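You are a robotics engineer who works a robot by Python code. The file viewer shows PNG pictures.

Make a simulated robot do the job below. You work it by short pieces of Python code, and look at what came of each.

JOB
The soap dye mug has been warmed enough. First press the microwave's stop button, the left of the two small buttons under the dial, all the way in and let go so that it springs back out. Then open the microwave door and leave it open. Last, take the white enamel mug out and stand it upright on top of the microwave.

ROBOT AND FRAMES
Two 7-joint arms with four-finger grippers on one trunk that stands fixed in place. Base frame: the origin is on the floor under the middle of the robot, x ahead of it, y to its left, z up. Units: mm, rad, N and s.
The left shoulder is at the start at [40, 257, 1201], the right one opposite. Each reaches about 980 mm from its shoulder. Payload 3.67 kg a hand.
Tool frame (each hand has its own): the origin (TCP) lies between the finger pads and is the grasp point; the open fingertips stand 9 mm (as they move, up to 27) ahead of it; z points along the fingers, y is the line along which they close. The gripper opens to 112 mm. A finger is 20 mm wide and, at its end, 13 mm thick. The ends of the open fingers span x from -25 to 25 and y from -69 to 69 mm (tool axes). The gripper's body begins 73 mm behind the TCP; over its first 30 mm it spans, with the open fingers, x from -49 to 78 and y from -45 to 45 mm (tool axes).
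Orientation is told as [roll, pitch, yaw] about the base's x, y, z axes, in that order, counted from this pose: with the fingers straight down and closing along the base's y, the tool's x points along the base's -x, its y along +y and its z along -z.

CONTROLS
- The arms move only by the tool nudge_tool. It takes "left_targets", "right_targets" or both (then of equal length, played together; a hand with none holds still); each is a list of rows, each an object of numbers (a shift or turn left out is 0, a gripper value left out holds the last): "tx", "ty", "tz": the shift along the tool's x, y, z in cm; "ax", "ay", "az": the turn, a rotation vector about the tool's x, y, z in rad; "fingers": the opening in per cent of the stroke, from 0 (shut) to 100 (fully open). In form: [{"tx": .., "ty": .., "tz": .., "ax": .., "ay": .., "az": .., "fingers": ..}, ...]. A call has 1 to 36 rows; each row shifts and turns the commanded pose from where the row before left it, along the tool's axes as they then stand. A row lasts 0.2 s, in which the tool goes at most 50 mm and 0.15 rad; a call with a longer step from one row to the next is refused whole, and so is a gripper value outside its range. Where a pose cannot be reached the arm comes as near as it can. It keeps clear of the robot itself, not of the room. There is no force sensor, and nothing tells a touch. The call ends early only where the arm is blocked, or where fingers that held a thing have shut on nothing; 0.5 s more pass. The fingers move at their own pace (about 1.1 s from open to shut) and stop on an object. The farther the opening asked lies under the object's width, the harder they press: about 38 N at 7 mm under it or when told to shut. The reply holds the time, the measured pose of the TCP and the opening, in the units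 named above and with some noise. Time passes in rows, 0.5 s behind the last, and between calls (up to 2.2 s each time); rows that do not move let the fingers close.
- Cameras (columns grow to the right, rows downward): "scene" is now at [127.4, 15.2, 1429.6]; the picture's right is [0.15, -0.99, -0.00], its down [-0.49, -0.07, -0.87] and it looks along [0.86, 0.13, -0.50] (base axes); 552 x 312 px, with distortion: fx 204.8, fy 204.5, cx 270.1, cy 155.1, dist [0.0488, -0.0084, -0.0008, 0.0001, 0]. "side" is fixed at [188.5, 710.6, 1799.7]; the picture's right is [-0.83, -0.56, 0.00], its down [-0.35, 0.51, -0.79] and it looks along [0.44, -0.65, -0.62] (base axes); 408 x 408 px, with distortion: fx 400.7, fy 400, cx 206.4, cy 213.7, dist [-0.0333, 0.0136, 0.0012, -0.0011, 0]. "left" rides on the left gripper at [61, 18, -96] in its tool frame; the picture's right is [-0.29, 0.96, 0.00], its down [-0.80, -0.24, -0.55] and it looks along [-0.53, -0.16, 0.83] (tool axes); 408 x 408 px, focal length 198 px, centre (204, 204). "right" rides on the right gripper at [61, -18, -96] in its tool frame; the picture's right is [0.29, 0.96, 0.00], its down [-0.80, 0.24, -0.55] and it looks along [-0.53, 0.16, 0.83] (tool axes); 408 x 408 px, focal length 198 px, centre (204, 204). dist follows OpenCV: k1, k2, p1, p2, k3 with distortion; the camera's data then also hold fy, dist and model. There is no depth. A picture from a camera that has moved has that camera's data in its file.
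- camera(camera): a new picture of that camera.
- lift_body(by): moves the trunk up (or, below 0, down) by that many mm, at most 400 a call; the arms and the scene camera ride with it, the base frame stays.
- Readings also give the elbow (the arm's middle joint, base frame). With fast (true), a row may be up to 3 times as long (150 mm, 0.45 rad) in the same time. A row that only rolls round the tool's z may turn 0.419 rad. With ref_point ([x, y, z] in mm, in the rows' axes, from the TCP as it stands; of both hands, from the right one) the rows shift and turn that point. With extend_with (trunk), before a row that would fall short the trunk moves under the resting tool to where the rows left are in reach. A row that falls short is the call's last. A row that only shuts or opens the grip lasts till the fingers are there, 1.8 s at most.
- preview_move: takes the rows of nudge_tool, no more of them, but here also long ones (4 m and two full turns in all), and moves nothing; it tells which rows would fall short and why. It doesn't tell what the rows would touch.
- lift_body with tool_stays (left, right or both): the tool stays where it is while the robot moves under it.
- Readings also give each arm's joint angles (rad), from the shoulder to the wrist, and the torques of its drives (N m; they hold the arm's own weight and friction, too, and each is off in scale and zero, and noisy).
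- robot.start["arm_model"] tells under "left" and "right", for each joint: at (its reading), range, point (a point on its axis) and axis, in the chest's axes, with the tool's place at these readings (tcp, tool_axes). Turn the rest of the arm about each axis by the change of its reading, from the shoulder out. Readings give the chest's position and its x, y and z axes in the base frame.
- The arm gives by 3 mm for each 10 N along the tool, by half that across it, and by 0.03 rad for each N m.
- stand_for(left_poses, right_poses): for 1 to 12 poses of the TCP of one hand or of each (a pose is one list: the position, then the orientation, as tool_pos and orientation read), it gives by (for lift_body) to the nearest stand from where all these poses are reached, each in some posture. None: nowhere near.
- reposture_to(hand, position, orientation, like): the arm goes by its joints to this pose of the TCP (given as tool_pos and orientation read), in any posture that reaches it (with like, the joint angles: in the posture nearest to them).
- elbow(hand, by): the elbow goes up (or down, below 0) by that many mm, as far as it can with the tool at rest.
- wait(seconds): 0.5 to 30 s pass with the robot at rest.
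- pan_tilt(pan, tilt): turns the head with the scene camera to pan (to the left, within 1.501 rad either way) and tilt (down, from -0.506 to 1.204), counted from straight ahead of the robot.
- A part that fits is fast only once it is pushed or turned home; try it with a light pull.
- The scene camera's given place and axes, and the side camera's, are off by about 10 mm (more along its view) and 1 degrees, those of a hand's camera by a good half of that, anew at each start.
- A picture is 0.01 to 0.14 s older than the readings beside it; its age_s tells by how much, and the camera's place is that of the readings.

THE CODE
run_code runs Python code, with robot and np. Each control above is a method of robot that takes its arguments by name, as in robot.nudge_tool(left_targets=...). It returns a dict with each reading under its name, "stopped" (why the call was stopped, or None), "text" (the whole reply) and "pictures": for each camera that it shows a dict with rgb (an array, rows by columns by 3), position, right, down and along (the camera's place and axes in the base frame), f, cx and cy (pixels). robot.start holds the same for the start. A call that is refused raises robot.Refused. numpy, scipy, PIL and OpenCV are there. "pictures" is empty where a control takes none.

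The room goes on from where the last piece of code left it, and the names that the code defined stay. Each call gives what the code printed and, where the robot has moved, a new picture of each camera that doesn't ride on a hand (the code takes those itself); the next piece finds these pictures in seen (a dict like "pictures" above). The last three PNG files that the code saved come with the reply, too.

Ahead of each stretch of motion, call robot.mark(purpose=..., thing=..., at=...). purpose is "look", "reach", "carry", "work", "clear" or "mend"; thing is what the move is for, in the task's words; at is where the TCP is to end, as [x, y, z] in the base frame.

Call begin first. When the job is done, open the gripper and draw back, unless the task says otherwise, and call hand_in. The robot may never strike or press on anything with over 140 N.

Request:
begin()

```text
The code runs in /workdir/runs/start0.
clock: 0.0
left_tool_pos: [384.9, 192.4, 1385.6]
left_orientation: [-0.001, 0.001, 0.002]
left_opening: 112.0
left_joint angles: [-0.14, 2.477, 0.867, 1.74, -0.545, 1.81, -2.342]
left_joint torques: [12.04, 5.27, 5.74, -9.17, -0.05, -0.03, -0.09]
left_elbow: [104.8, 454.8, 1488.0]
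right_tool_pos: [403.0, -148.9, 1364.4]
right_orientation: [-0.001, 0.001, 0.0]
right_opening: 112.0
right_joint angles: [2.332, 0.73, -1.494, 1.73, -0.864, 2.011, -1.955]
right_joint torques: [17.77, -2.94, 9.6, -5.4, -0.11, 0.08, 0.06]
right_elbow: [242.9, -467.8, 1398.2]
trunk travel left (down, up): [-322.0, 192.0]
chest position: [4.1, 0.3, 1198.9]
chest axes: [[1.0, 0.0, -0.0034], [0.0, 1.0, -0.0001], [0.0034, 0.0001, 1.0]]
head pan, tilt: [0.147, 0.518]
at 0 s; pictures: scene, side
```

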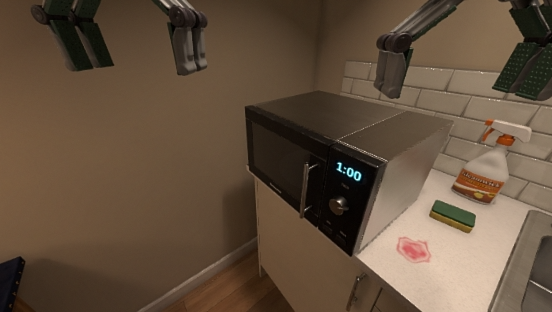

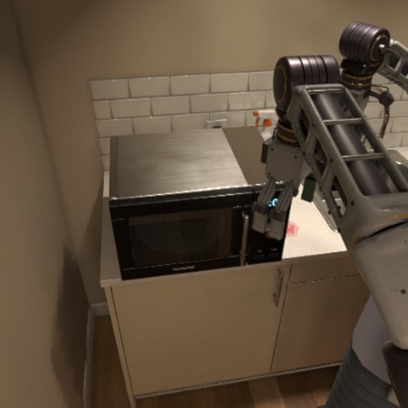

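```python
from PIL import Image
import cv2
print(robot.start.keys())
for k,v in robot.start.items():
    if k not in('pictures','text'): print(k,v)
for k,p in robot.start['pictures'].items():
    print(k,{a:b for a,b in p.items() if a!='rgb'})
def up(p,name,box=None,s=3):
    im=Image.fromarray(np.asarray(p['rgb']).astype(np.uint8))
    if box: im=im.crop(box)
    im=im.resize((im.width*s,im.height*s),Image.BICUBIC); im.save(name)
P0=robot.start['pictures']
up(P0['scene'],'a.png',(230,70,480,290),5)
up(P0['side'],'b.png',(90,100,340,320),5)
```

```text
dict_keys(['stopped', 'text', 'clock', 'left_tool_pos', 'left_orientation', 'left_opening', 'left_joint angles', 'left_joint torques', 'left_elbow', 'right_tool_pos', 'right_orientation', 'right_opening', 'right_joint angles', 'right_joint torques', 'right_elbow', 'trunk travel left (down, up)', 'chest position', 'chest axes', 'head pan, tilt', 'pictures', 'arm_model'])
stopped None
clock 0.0
left_tool_pos [384.9, 192.4, 1385.6]
left_orientation [-0.001, 0.001, 0.002]
left_opening 112.0
left_joint angles [-0.14, 2.477, 0.867, 1.74, -0.545, 1.81, -2.342]
left_joint torques [12.04, 5.27, 5.74, -9.17, -0.05, -0.03, -0.09]
left_elbow [104.8, 454.8, 1488.0]
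right_tool_pos [403.0, -148.9, 1364.4]
right_orientation [-0.001, 0.001, 0.0]
right_opening 112.0
right_joint angles [2.332, 0.73, -1.494, 1.73, -0.864, 2.011, -1.955]
right_joint torques [17.77, -2.94, 9.6, -5.4, -0.11, 0.08, 0.06]
right_elbow [242.9, -467.8, 1398.2]
trunk travel left (down, up) [-322.0, 192.0]
chest position [4.1, 0.3, 1198.9]
chest axes [[1.0, 0.0, -0.0034], [0.0, 1.0, -0.0001], [0.0034, 0.0001, 1.0]]
head pan, tilt [0.147, 0.518]
arm_model {'left': {'at': [-0.13998, 2.4768, 0.8676, 1.74062, -0.54472, 1.80921, -2.34188], 'range': [[-1.15192, 2.96706], [-0.40143, 2.56563], [-2.56563, 2.56563], [0.03491, 2.51327], [-2.86234, 2.86234], [-2.00713, 2.00713], [-3.00197, 3.00197]], 'point': [[35.9, 181.0, 1.1], [35.9, 256.4, 1.1], [47.2, 321.5, 83.3], [96.4, 453.8, 287.4], [190.1, 381.2, 345.1], [373.9, 192.1, 410.5], [374.3, 192.1, 355.5]], 'axis': [[0.0, -1.0, -0.0001], [0.9907, 0.0, -0.1362], [-0.1072, -0.6168, -0.7798], [0.7014, 0.509, -0.499], [-0.6764, 0.6961, -0.2407], [0.7164, 0.6977, 0.0045], [-0.0065, 0.0003, 1.0]], 'slides': [False, False, False, False, False, False, False], 'tcp': [375.4, 192.0, 189.0], 'tool_axes': [[-1.0, -0.0011, -0.0065], [-0.0011, 1.0, -0.0003], [0.0065, -0.0003, -1.0]]}, 'right': {'at': [2.33246, 0.73025, -1.49487, 1.72962, -0.86446, 2.01027, -1.95529], 'range': [[-1.15192, 2.96706], [-0.40143, 2.56563], [-2.56563, 2.56563], [0.03491, 2.51327], [-2.86234, 2.86234], [-2.00713, 2.00713], [-3.00197, 3.00197]], 'point': [[35.9, -181.2, 1.0], [35.9, -256.6, 1.0], [92.6, -327.0, 55.4], [238.6, -467.1, 199.0], [301.0, -377.3, 272.8], [392.6, -149.4, 388.9], [392.9, -149.4, 333.9]], 'axis': [[0.0, -1.0, -0.0001], [0.6925, 0.0001, -0.7214], [0.5374, -0.6671, 0.5159], [-0.7271, -0.0566, 0.6842], [0.3369, 0.8389, 0.4274], [-0.927, 0.375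, -0.0053], [0.0058, 0.0001, -1.0]], 'slides': [False, False, False, False, False, False, False], 'tcp': [393.9, -149.4, 167.4], 'tool_axes': [[-1.0, -0.0001, -0.0058], [-0.0001, 1.0, 0.0001], [0.0058, 0.0001, -1.0]]}}
scene {'position': array([ 127.4,   15.2, 1429.6]), 'right': array([ 1.460e-01, -9.893e-01, -4.000e-04]), 'down': array([-0.4933, -0.0724, -0.8668]), 'along': array([ 0.8575,  0.1268, -0.4986]), 'f': 204.8, 'cx': 270.1, 'cy': 155.1, 'fy': 204.5, 'dist': array([ 0.0488, -0.0084, -0.0008,  0.0001,  0.    ]), 'model': 'radial', 'age_s': 0.029}
right {'position': array([ 341.8, -167.7, 1460.9]), 'right': array([-0.2883,  0.9576,  0.0011]), 'down': array([0.7979, 0.2395, 0.5532]), 'along': array([ 0.5295,  0.1604, -0.8331]), 'f': 197.6, 'cx': 204.0, 'cy': 204.0, 'age_s': 0.034}
left {'position': array([ 324.4,  212.1, 1481.9]), 'right': array([0.2873, 0.9578, 0.0013]), 'down': array([ 0.7972, -0.2398,  0.554 ]), 'along': array([ 0.531 , -0.1581, -0.8325]), 'f': 197.6, 'cx': 204.0, 'cy': 204.0, 'age_s': 0.048}
side {'position': array([ 188.5,  710.6, 1799.7]), 'right': array([-0.8263, -0.5632,  0.    ]), 'down': array([-0.3467,  0.5087, -0.788 ]), 'along': array([ 0.4439, -0.6512, -0.6156]), 'f': 400.7, 'cx': 206.4, 'cy': 213.7, 'fy': 400.0, 'dist': array([-0.0333,  0.0136,  0.0012, -0.0011,  0.    ]), 'model': 'radial', 'age_s': 0.095}
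at 0 s; pictures: a.png, b.png
```

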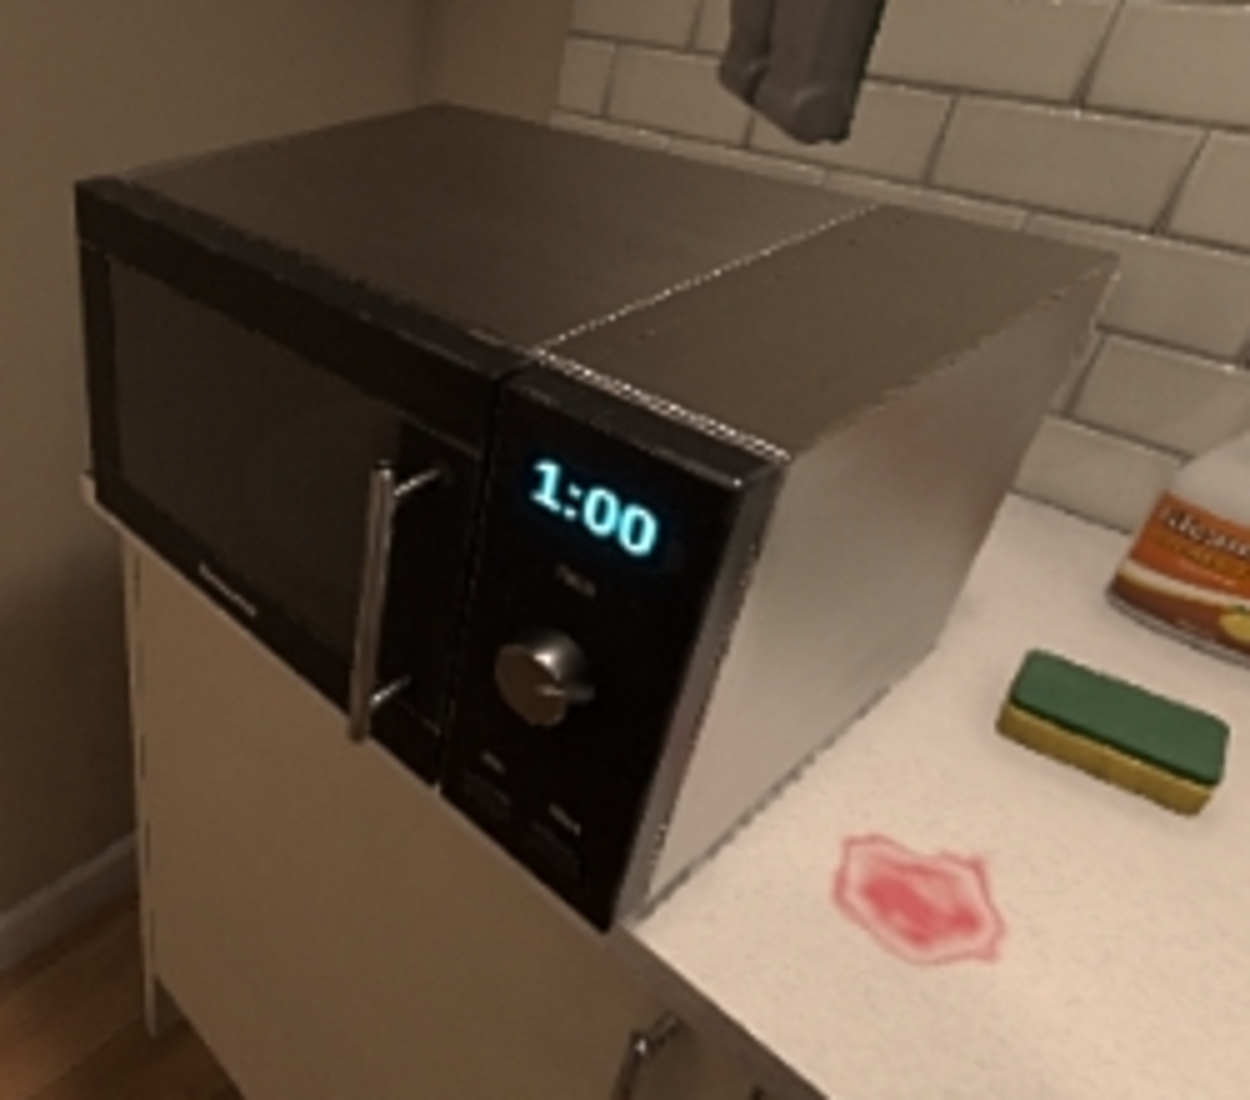

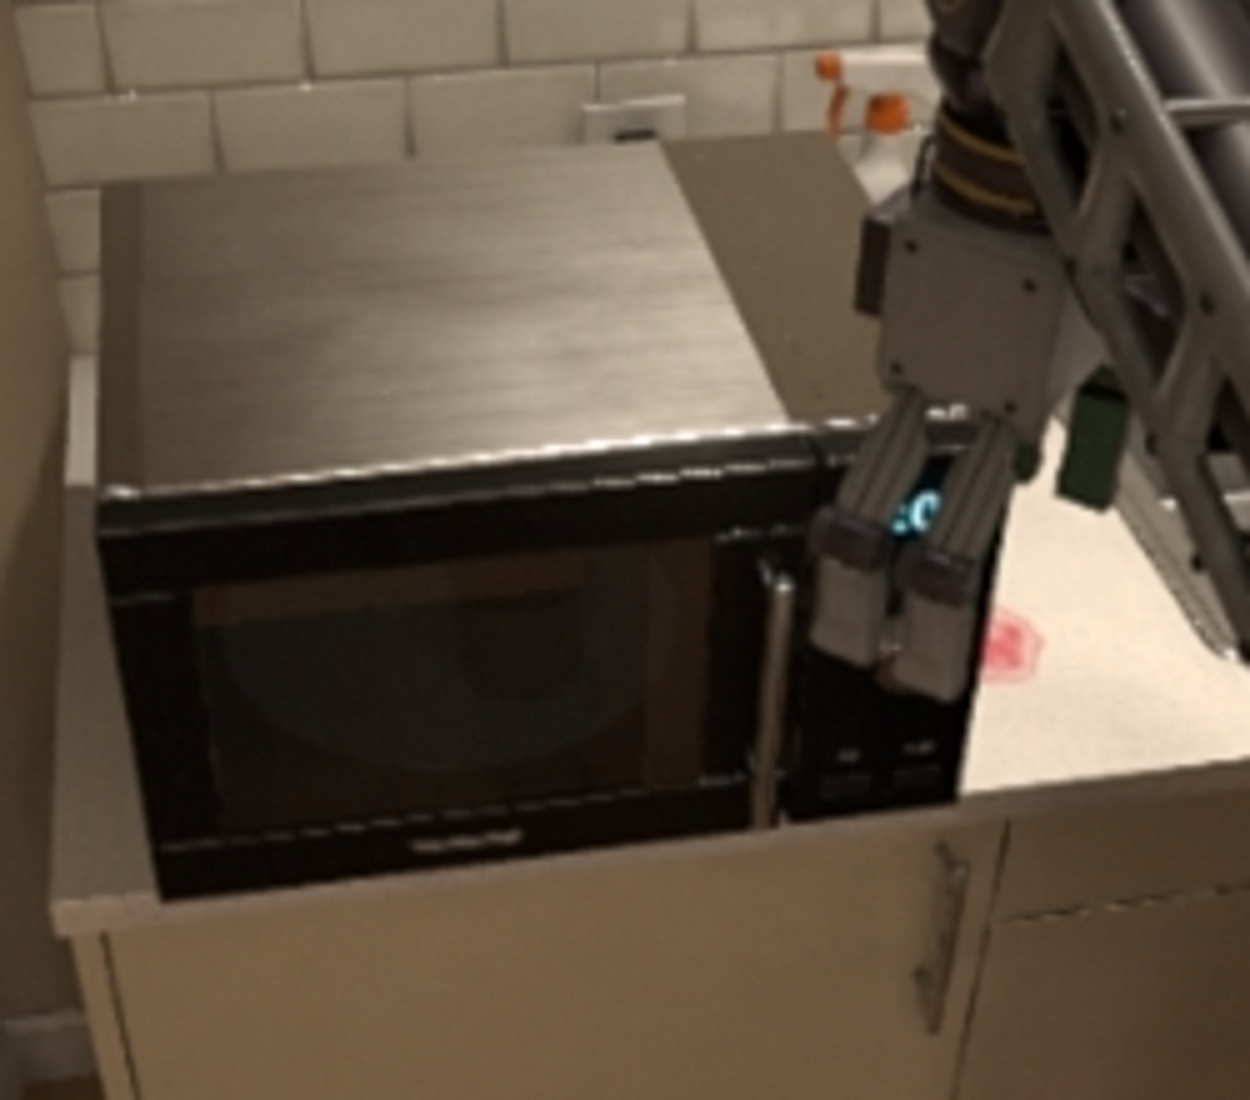

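```python
up(P0['left'],'a.png',None,3)
up(P0['right'],'b.png',None,3)
def ray(p,u,v):
    K=np.array([[p['f'],0,p['cx']],[0,p.get('fy',p['f']),p['cy']],[0,0,1.]])
    d=np.array(p.get('dist',np.zeros(5)),float)
    x,y=cv2.undistortPoints(np.array([[[u,v]]],float),K,d)[0,0]
    r=np.array(p['right'])*x+np.array(p['down'])*y+np.array(p['along'])
    return np.array(p['position'],float), r/np.linalg.norm(r)
def proj(p,X):
    X=np.atleast_2d(np.array(X,float))-p['position']
    c=np.stack([X@p['right'],X@p['down'],X@p['along']],1)
    K=np.array([[p['f'],0,p['cx']],[0,p.get('fy',p['f']),p['cy']],[0,0,1.]])
    d=np.array(p.get('dist',np.zeros(5)),float)
    return cv2.projectPoints(c,np.zeros(3),np.zeros(3),K,d)[0][:,0]
def tri(*obs):
    A=np.zeros((3,3));b=np.zeros(3);rs=[]
    for p,u,v in obs:
        o,r=ray(p,u,v);M=np.eye(3)-np.outer(r,r);A+=M;b+=M@o;rs.append((o,M))
    X=np.linalg.solve(A,b)
    return X.round(1),[round(float(np.linalg.norm(M@(X-o))),1) for o,M in rs]
def onplane(p,u,v,X0,n):
    o,r=ray(p,u,v);n=np.array(n,float);return o+r*((np.array(X0)-o)@n)/(r@n)
sc=lambda x,y:(P0['scene'],230+x/5-.5,70+y/5-.5)
sd=lambda x,y:(P0['side'],90+x/5-.5,100+y/5-.5)
for n,a,b in [('TLfront',(77,187),(98,535)),('TLback',(440,103),(100,183)),('TRback',(1118,257),(828,133)),('seamback',(880,205),(660,143)),('seamfront',(535,350),(790,425)),('BRfront',(607,933),(957,803)),('BLfront',(98,500),(163,900)),('htop',(383,467),(783,580)),('hbot',(357,738),(763,828)),('stop',(487,795),(846,783)),('start',(555,850),(917,775)),('doorTR',(503,380),(818,462))]:
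    print(n,tri(sc(*a),sd(*b)))
```

```text
TLfront (array([ 816.7,  205.7, 1217.9]), [1.3, 1.3])
TLback (array([1075.6,  -54.6, 1224.5]), [0.9, 0.9])
TRback (array([ 746.7, -399.6, 1215.5]), [5.7, 5.7])
seamback (array([ 824.6, -311.8, 1219.5]), [3.4, 3.4])
seamfront (array([ 594.1,  -76.5, 1213.3]), [1.8, 1.8])
BRfront (array([ 493.8, -143.7,  931.8]), [1.3, 1.3])
BLfront (array([820.7, 204.4, 953.7]), [3.9, 3.9])
htop (array([ 556.7,   -9.7, 1166.2]), [0.6, 0.6])
hbot (array([557.1, -10.8, 984.7]), [1.7, 1.7])
stop (array([541.5, -83.4, 969.8]), [2.3, 2.3])
start (array([ 510.7, -114.6,  969.1]), [1.6, 1.6])
doorTR (array([ 567.7,  -59.7, 1209.4]), [1.7, 1.7])
at 0 s; pictures: a.png, b.png
```

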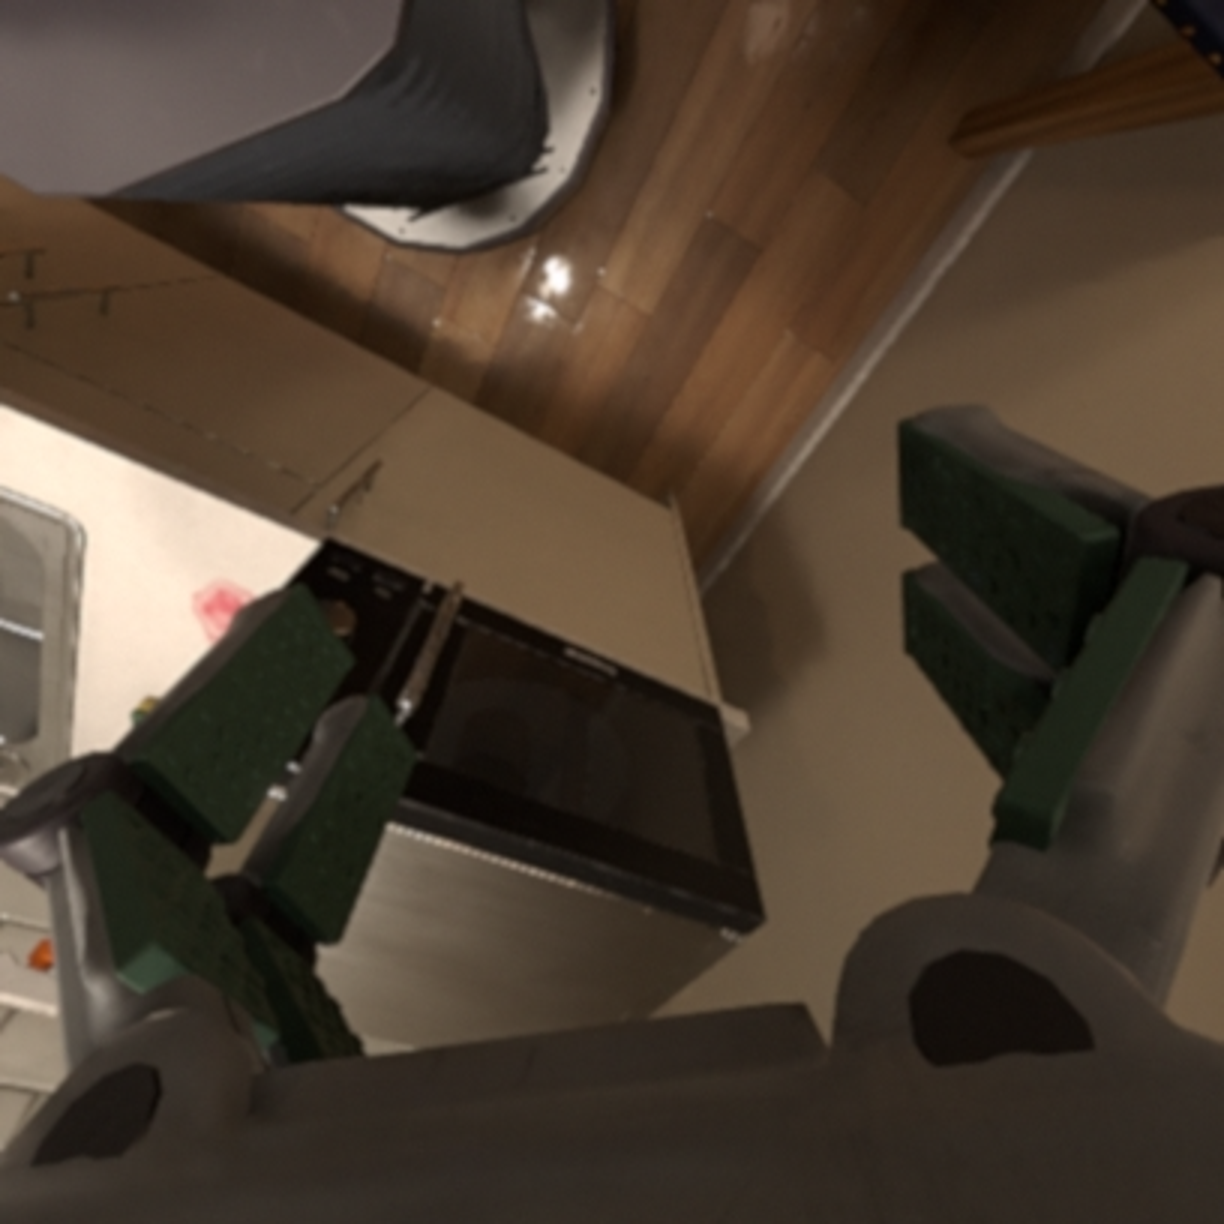

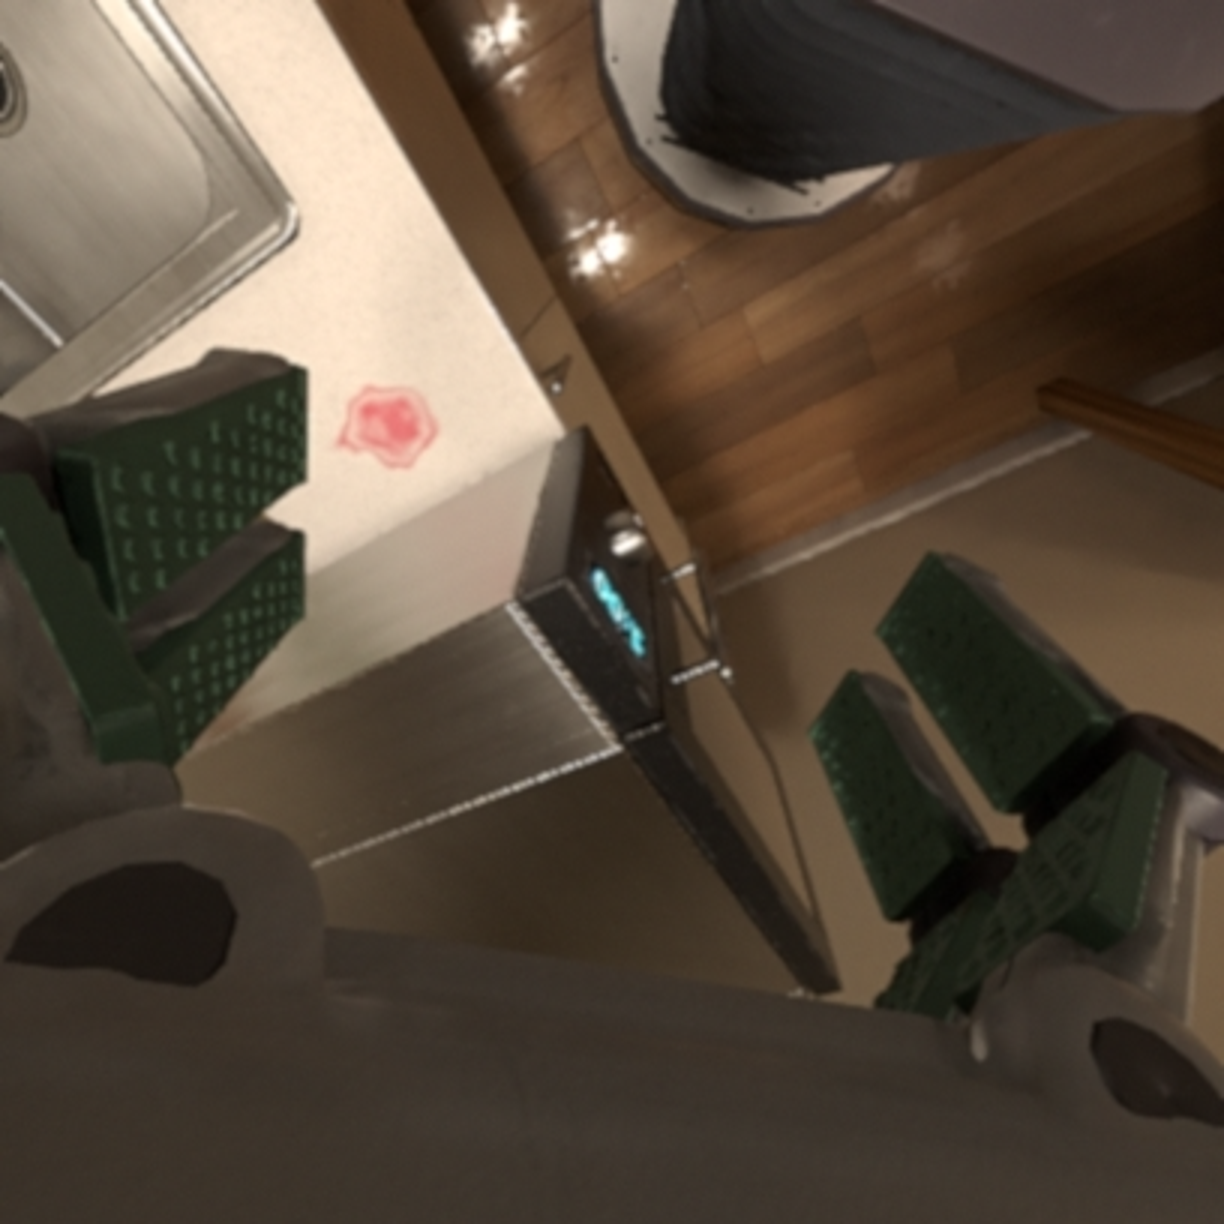

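```python
def shot(cam,n=4):
    ps=[]
    for i in range(n):
        r=robot.camera(camera=cam); ps.append(r['pictures'][cam])
    p=dict(ps[-1]); p['rgb']=np.mean([np.asarray(q['rgb'],float) for q in ps],0)
    for k in('position','right','down','along'): p[k]=np.mean([q[k] for q in ps],0)
    return p
def view(p,name,box=None,s=3,g=1.0,pts=None,grid=0):
    a=np.asarray(p['rgb'],np.float32)/255
    if box is None: box=(0,0,a.shape[1],a.shape[0])
    a=a[box[1]:box[3],box[0]:box[2]]
    a=cv2.resize(a,None,fx=s,fy=s,interpolation=cv2.INTER_CUBIC).clip(0,1)**g
    a=(a*255).astype(np.uint8).copy()
    f=lambda u,v:(int(round((u-box[0]+.5)*s-.5)),int(round((v-box[1]+.5)*s-.5)))
    if pts is not None:
        for u,v in proj(p,pts):
            if abs(u)<5000 and abs(v)<5000: cv2.circle(a,f(u,v),2,(255,0,0),-1)
    Image.fromarray(a).save(name)
    return lambda x,y:(p,box[0]+(x+.5)/s-.5,box[1]+(y+.5)/s-.5)
r=robot.camera(camera='scene');print(r['text'])
S={c:shot(c,6) for c in('scene','side','left','right')}
sc=view(S['scene'],'a.png',(285,135,405,270),9,.55)
sd=view(S['side'],'b.png',(100,175,300,290),7,.5)
lf=view(S['left'],'c.png',(90,170,265,325),7,.55)
```

```text
taken
at 0 s; pictures: a.png, b.png, c.png
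```

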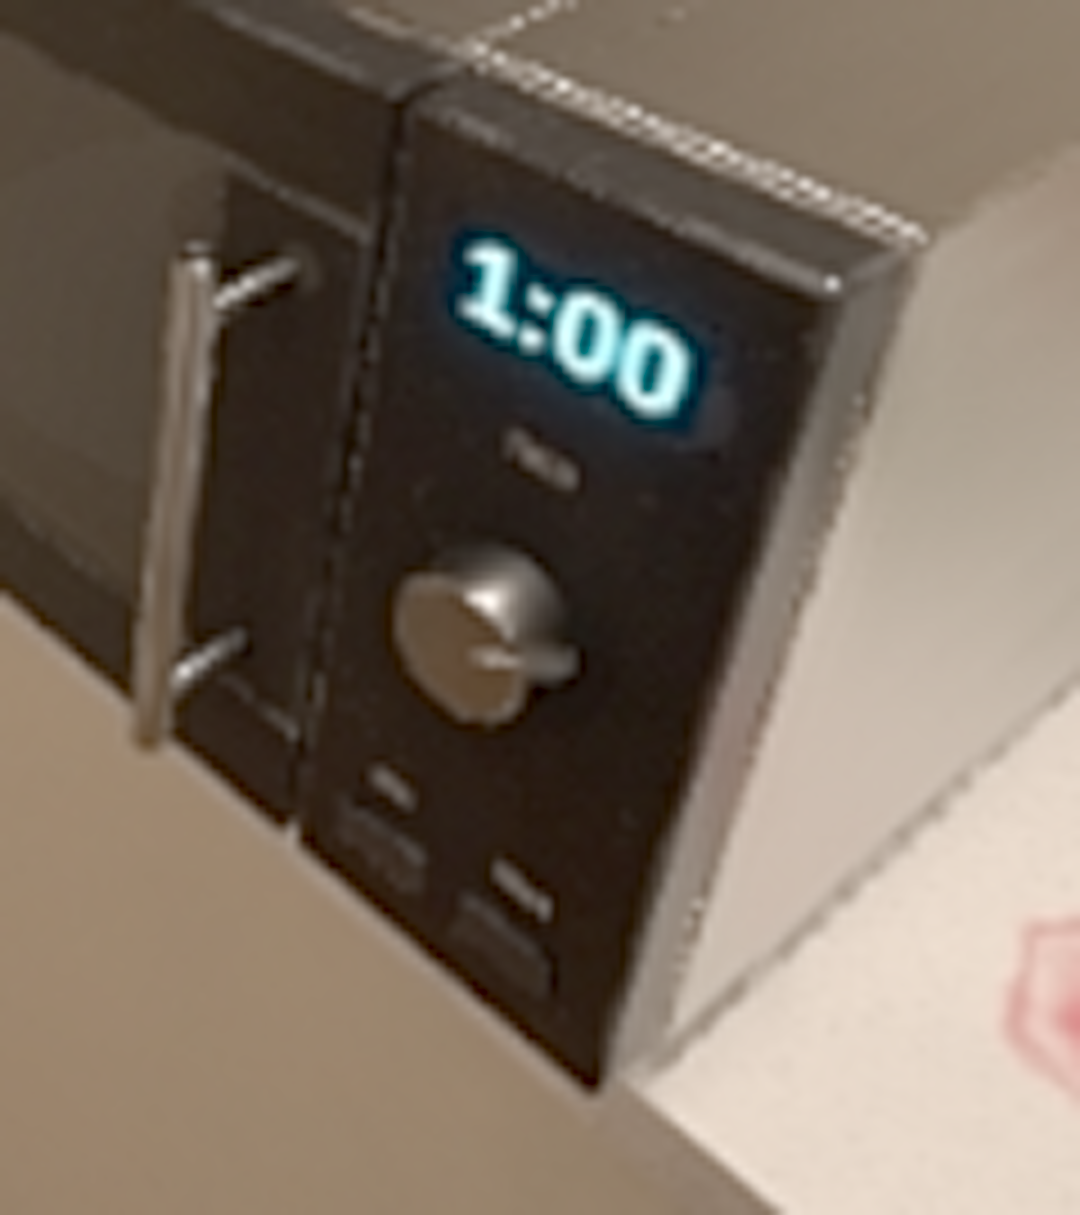

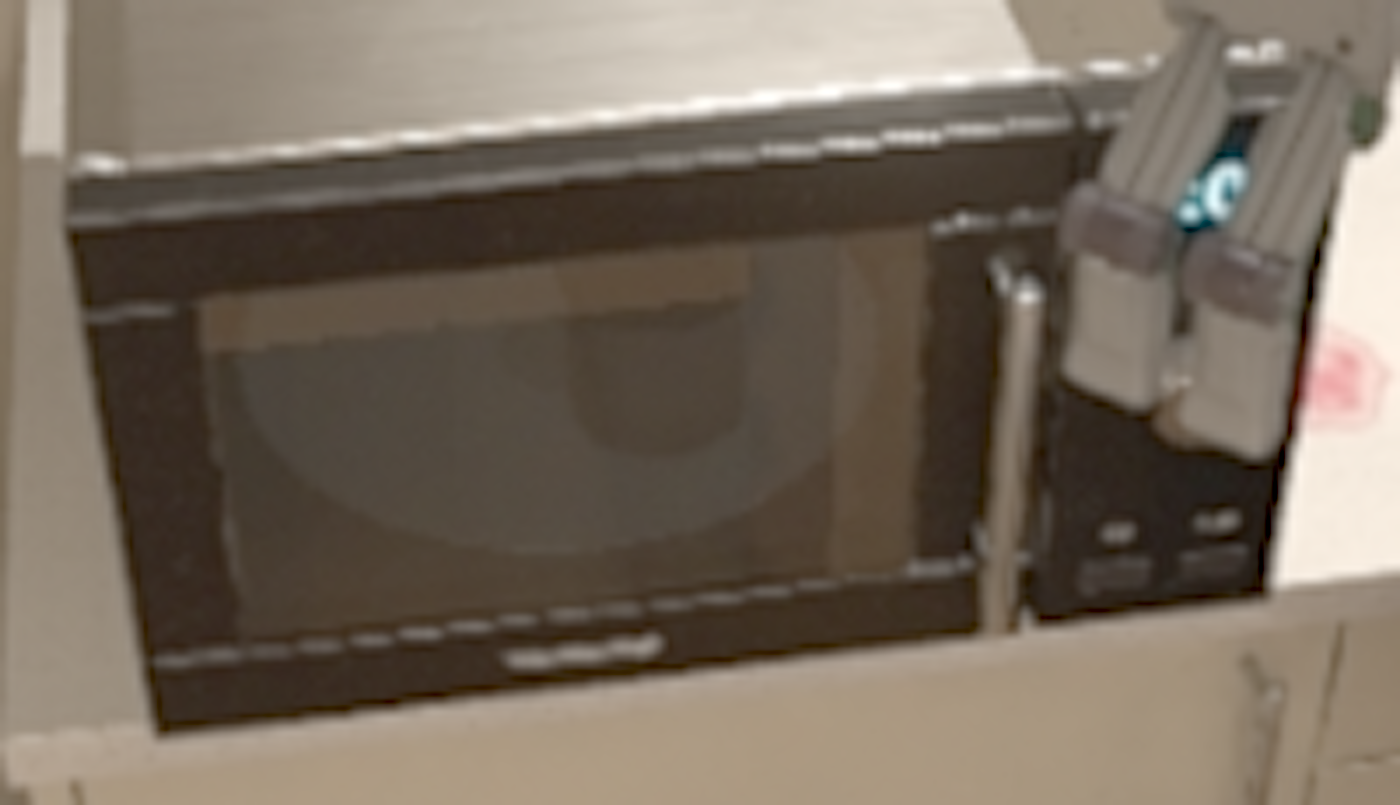

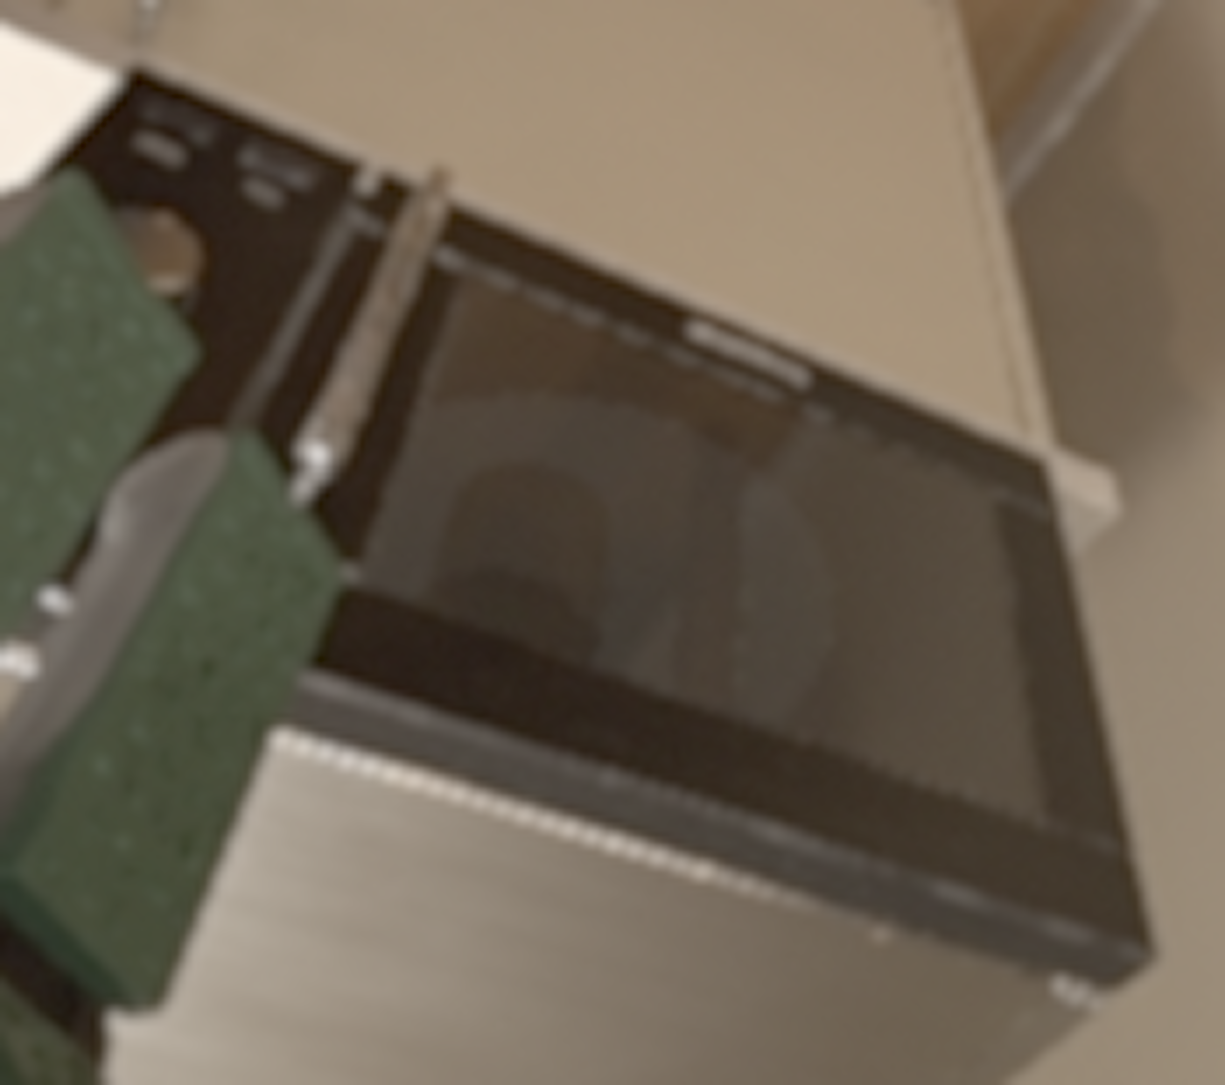

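```python
rt=view(S['right'],'a.png',(100,115,290,340),6,.6)
sc2=view(S['scene'],'b.png',(235,80,465,275),6,.6)
sd2=view(S['side'],'c.png',(90,115,310,315),6,.7)
```

```text
at 0 s; pictures: a.png, b.png, c.png
```

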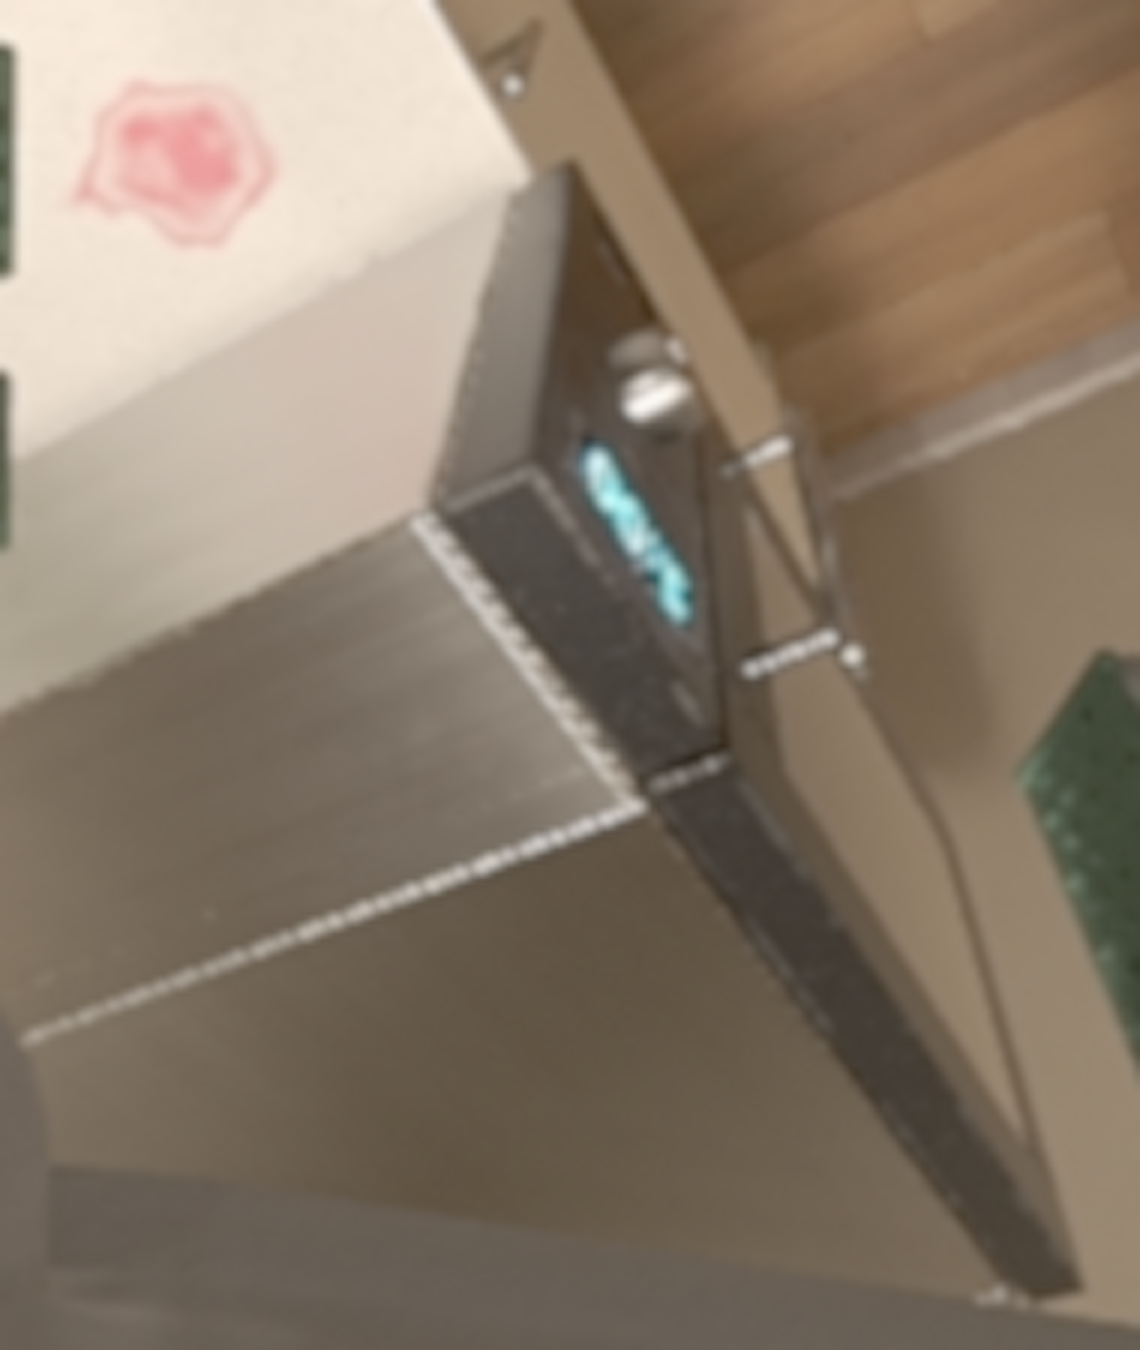

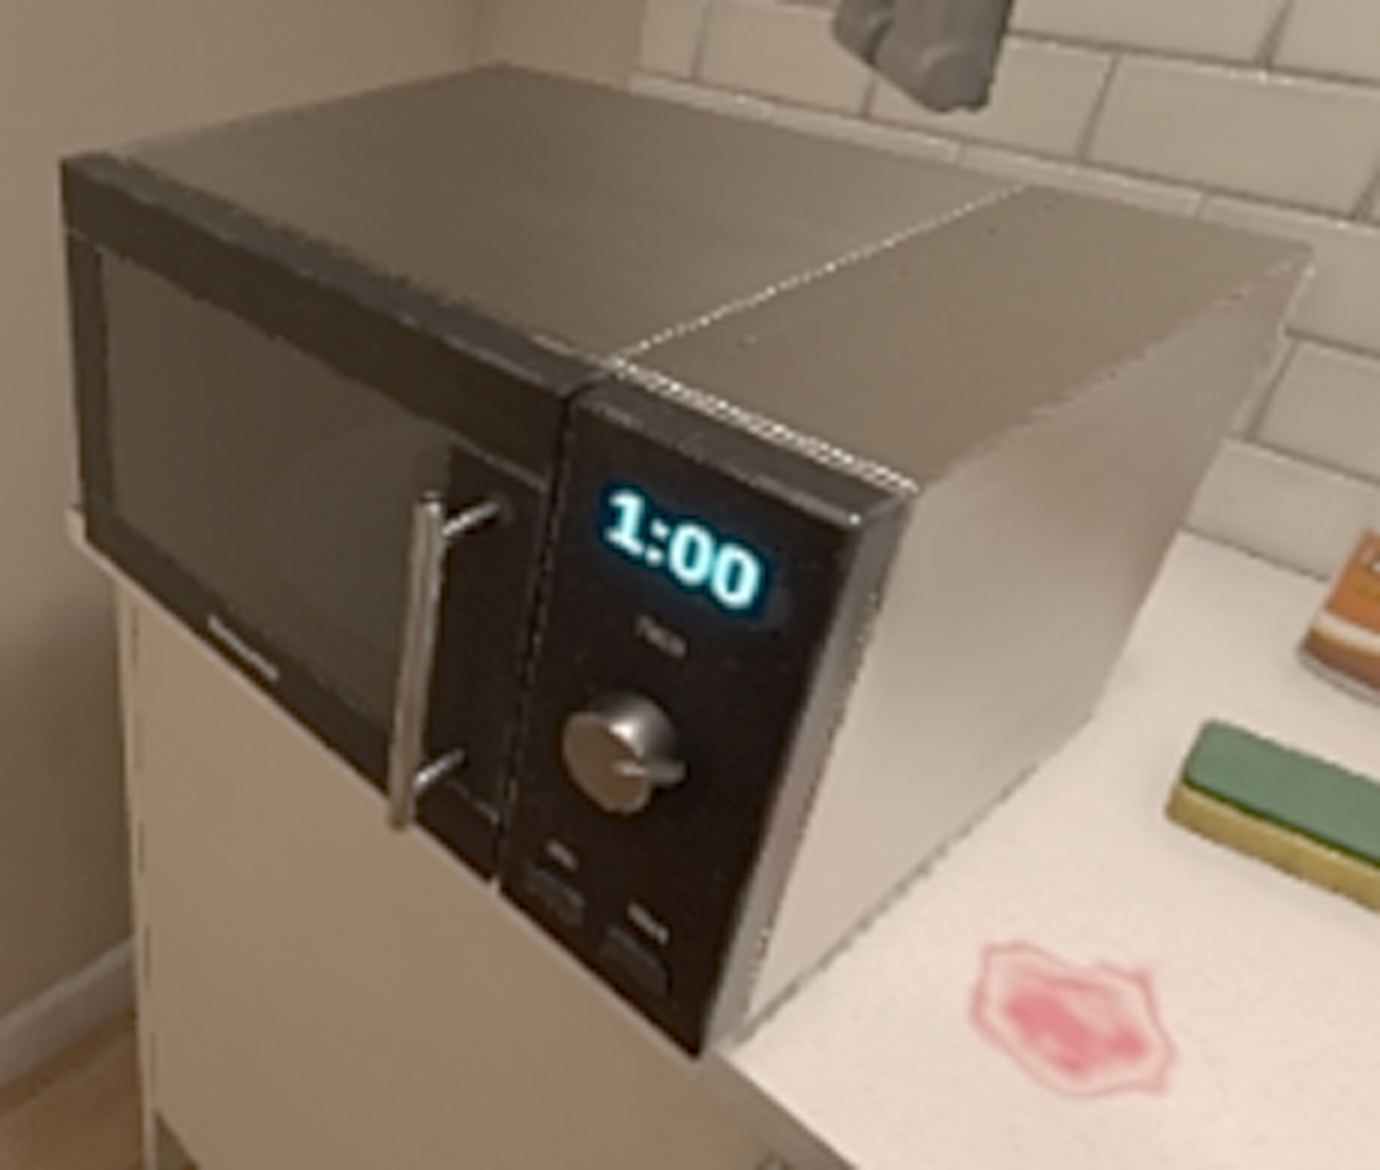

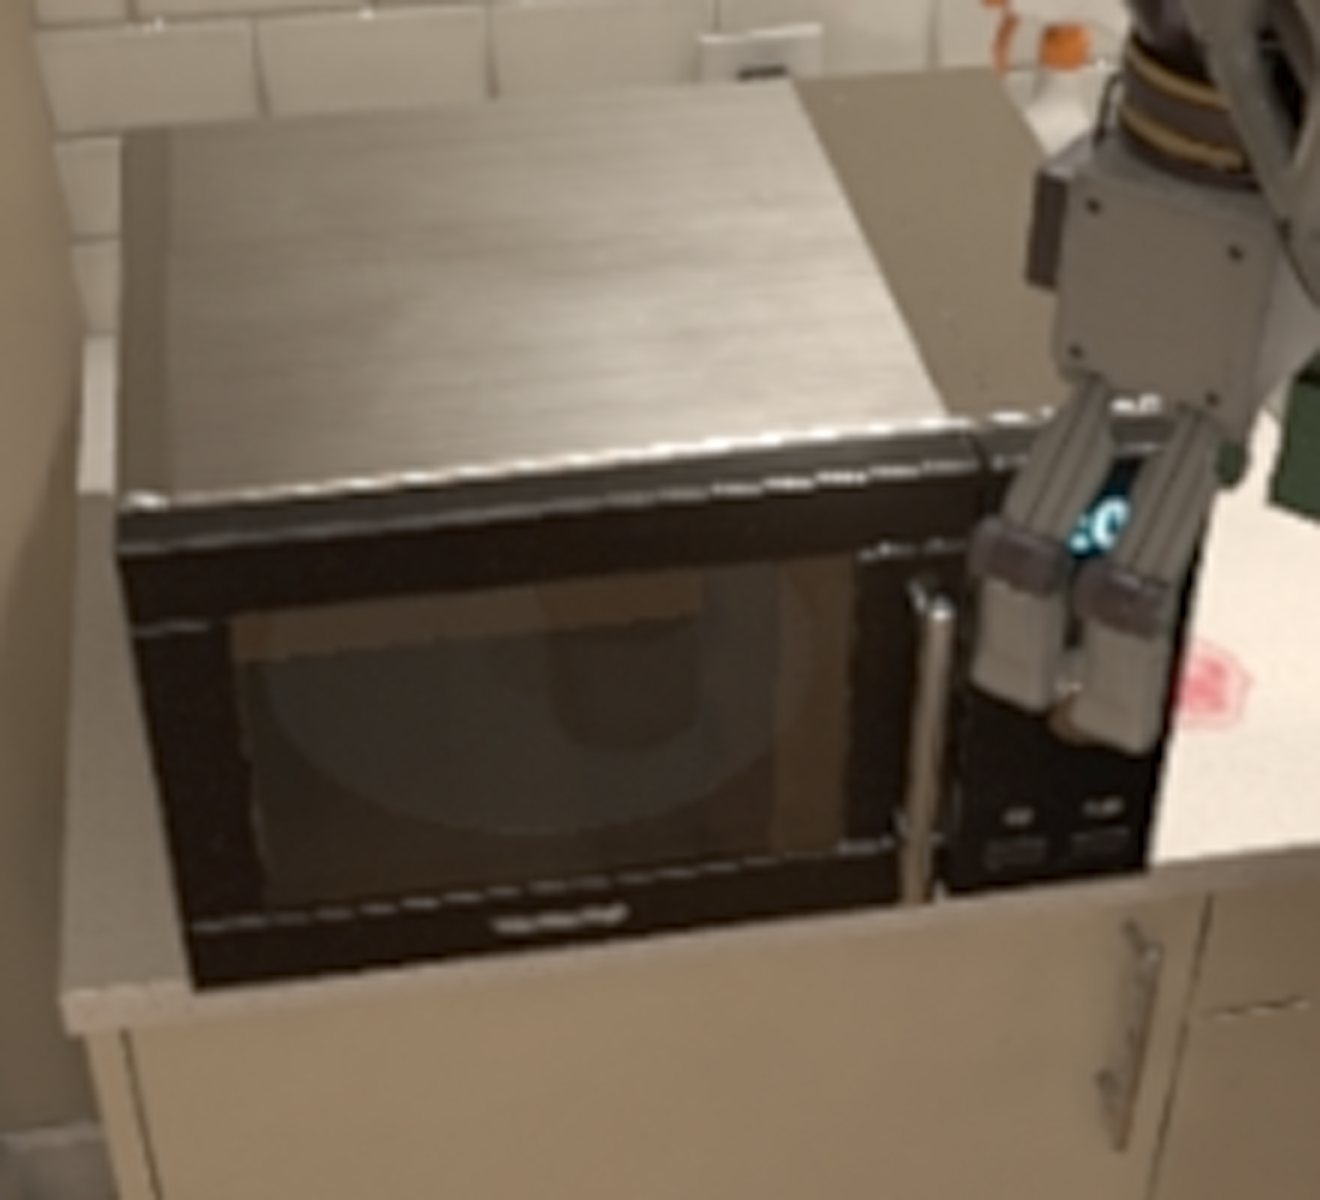

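```python
from scipy.optimize import least_squares
from scipy.spatial.transform import Rotation as Rot, Slerp
for c in S: S[c]['cam']=c
par0=dict(ox=817,oy=205,yaw=-0.747,W=475,zb=940,zt=1213,D=365,dw=362,hu=335,hw=-45,hz0=985,hz1=1166,bu=400,bu2=444,bz=970,lz=990,seam=357,th=30,logou=180,logoz=960,su=560,sw=80,cz=925,pz1=1150,pz0=1000,zt2=1216)
def model(q):
    return dict(TL=(0,0,q['zt']),TR=(q['W'],0,q['zt']),BL=(0,0,q['zb']),BR=(q['W'],0,q['zb']),TLb=(0,q['D'],q['zt2']),TRb=(q['W'],q['D'],q['zt2']),
     dT=(q['dw'],0,q['zt']),dB=(q['dw'],0,q['zb']),h1=(q['hu'],q['hw'],q['hz1']),h0=(q['hu'],q['hw'],q['hz0']),stop=(q['bu'],-3,q['bz']),start=(q['bu2'],-3,q['bz']),
     lstop=(q['bu'],0,q['lz']),lstart=(q['bu2'],0,q['lz']),sf=(q['seam'],q['th'],q['zt2']),sb=(q['seam'],q['D'],q['zt2']),TRm=(q['W'],q['th'],q['zt2']),logo=(q['logou'],0,q['logoz']),stain=(q['su'],q['sw'],q['cz']),p1=(q['hu'],0,q['pz1']),p0=(q['hu'],0,q['pz0']))
def frame(q):
    a=q['yaw'];w=np.array([np.cos(a),np.sin(a),0]);u=np.array([np.sin(a),-np.cos(a),0])
    return np.array([q['ox'],q['oy'],0]),np.stack([u,w,[0,0,1.]],1)
OBS=[('TL',sc2(60,160)),('TR',sc2(857,520)),('BL',sc2(87,545)),('BR',sc2(700,1062)),('TLb',sc2(497,62)),('TRb',sc2(1316,247)),('dT',sc2(573,397)),('dB',sc2(495,886)),('h1',sc2(430,500)),('h0',sc2(398,823)),('stop',sc(380,852)),('start',sc(503,948)),('lstop',sc(394,787)),('lstart',sc(522,890)),('sf',sc2(610,364)),('sb',sc2(1030,184)),('TRm',sc2(920,487)),('logo',sc2(243,648)),('stain',sc2(1070,1022)),('p1',sc(298,264)),('p0',sc(243,637)),
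('TL',sd(68,222)),('BL',sd(160,738)),('BR',sd(1268,596)),('dT',sd(1082,122)),('dB',sd(1028,626)),('h1',sd(1026,292)),('h0',sd(997,632)),('stop',sd(1115,577)),('start',sd(1213,565)),('lstop',sd(1118,532)),('lstart',sd(1217,521)),('logo',sd(585,654)),('TLb',sd2(120,130)),('TRb',sd2(992,67)),('sb',sd2(790,79)),('sf',sd2(950,424)),
('TL',lf(1156,962)),('BL',lf(1043,462)),('BR',lf(132,65)),('dB',lf(372,172)),('h1',lf(315,455)),('h0',lf(438,178)),('stop',lf(279,162)),('start',lf(178,119)),('lstop',lf(264,193)),('lstart',lf(160,148)),('logo',lf(747,353)),
('TL',rt(1083,1290)),('TR',rt(532,466)),('BR',rt(572,160)),('dT',rt(726,755)),('sf',rt(645,803)),('TRm',rt(420,510)),('h1',rt(853,657)),('p1',rt(742,674)),('p0',rt(722,472)),('stain',rt(180,160))]
cams=['scene','side','left','right']
def corr(p,c):
    Rm=np.stack([p['right'],p['down'],p['along']],1)
    q=dict(p);q['position']=p['position']+Rm@c[:3]
    R2=Rm@Rot.from_rotvec(c[3:]).as_matrix();q['right'],q['down'],q['along']=R2.T;return q
def fit(verbose=True):
    global Q,CC,O,RM
    keys=list(par0)
    def res(x):
        q=dict(zip(keys,x));cc=x[len(keys):].reshape(4,6);O,RM=frame(q);m=model(q);r=[]
        for n,(p,u,v) in OBS:
            r+=list((proj(corr(p,cc[cams.index(p['cam'])]),O+RM@m[n])[0]-[u,v])/0.6)
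        for i,c in enumerate(cc):
            k=1 if i<2 else .55
            r+=list(c/(k*np.array([6,6,9,.01,.01,.01])))
        r+=[(q[k]-par0[k])/300 for k in keys]
        return np.array(r)
    s=least_squares(res,np.r_[[par0[k] for k in keys],np.zeros(24)],loss='soft_l1',x_scale='jac')
    Q=dict(zip(keys,s.x));CC=dict(zip(cams,s.x[len(keys):].reshape(4,6)));O,RM=frame(Q)
    sd_=np.sqrt(np.diag(np.linalg.inv(s.jac.T@s.jac)))
    if verbose:
        print({k:(round(float(v),3),round(float(e),3)) for (k,v),e in zip(Q.items(),sd_)})
        for c in cams: print(c,CC[c].round(3))
        r=res(s.x)[:2*len(OBS)].reshape(-1,2)*.6
        print('rms',np.sqrt((r**2).mean()),[(n,o[0]['cam'],e.round(1)) for (n,o),e in zip(OBS,r) if np.abs(e).max()>1])
np.set_printoptions(suppress=True,precision=3,linewidth=160)
fit()
B=lambda u,w,z:O+RM@np.array([u,w,z],float)
M=lambda X:(np.array(X,float)-O)@RM
C=lambda p:corr(p,CC[p['cam']])
def cp(o): return (C(o[0]),o[1],o[2])
print('stop',B(*model(Q)['stop']),'handle',B(*model(Q)['h1']))
print('robot',M([0,0,0]),'Lsh',M([40,257,1201]),'Rsh',M([40,-257,1201]))
# wall at the floor
for u,v in[(705,585),(850,390),(1000,175)]: print('wall',M(onplane(C(S['left']),u/3,v/3,[0,0,0],[0,0,1])))
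for u,v in[(720,580),(1050,425)]: print('wall',M(onplane(C(S['right']),u/3,v/3,[0,0,0],[0,0,1])))
print('chair leg',M(onplane(C(S['left']),955/3,140/3,[0,0,0],[0,0,1])))
```

```text
{'ox': (832.026, 6.118), 'oy': (194.254, 3.58), 'yaw': (-0.787, 0.004), 'W': (482.08, 4.748), 'zb': (935.932, 6.645), 'zt': (1204.2, 4.376), 'D': (377.516, 4.915), 'dw': (371.044, 3.765), 'hu': (343.42, 3.551), 'hw': (-38.961, 1.332), 'hz0': (978.616, 6.407), 'hz1': (1154.656, 4.777), 'bu': (405.336, 4.085), 'bu2': (448.859, 4.483), 'bz': (963.74, 6.426), 'lz': (986.334, 6.182), 'seam': (363.749, 3.713), 'th': (31.869, 1.625), 'logou': (177.293, 2.301), 'logoz': (954.514, 6.633), 'su': (561.298, 5.719), 'sw': (160.074, 5.061), 'cz': (918.207, 9.266), 'pz1': (1139.294, 4.976), 'pz0': (999.324, 6.291), 'zt2': (1204.164, 4.6)}
scene [10.479  3.478 20.012 -0.005  0.005  0.007]
side [-2.604 -2.418 -2.674 -0.003  0.003 -0.008]
left [-0.822 -1.085 -3.186  0.011 -0.002 -0.004]
right [ 1.524  0.702  0.538  0.003 -0.001  0.001]
rms 0.35954045672065954 [('dT', 'scene', array([-0.4, -1. ])), ('BR', 'side', array([ 1., -0.]))]
stop [542.736 -89.678 963.74 ] handle [ 561.223  -20.505 1154.656]
robot [ 726.565 -449.56     0.   ] Lsh [ 516.853 -603.411 1201.   ] Rsh [ 879.598 -239.251 1201.   ]
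wall [-301.506  265.313    0.   ]
wall [-307.071 -355.198    0.   ]
wall [-293.872 -821.482    0.   ]
wall [-298.618   40.852    0.   ]
wall [-272.738 -838.727    0.   ]
chair leg [-172.38  -818.559    0.   ]
at 0 s; pictures: none, as the robot has not moved
```

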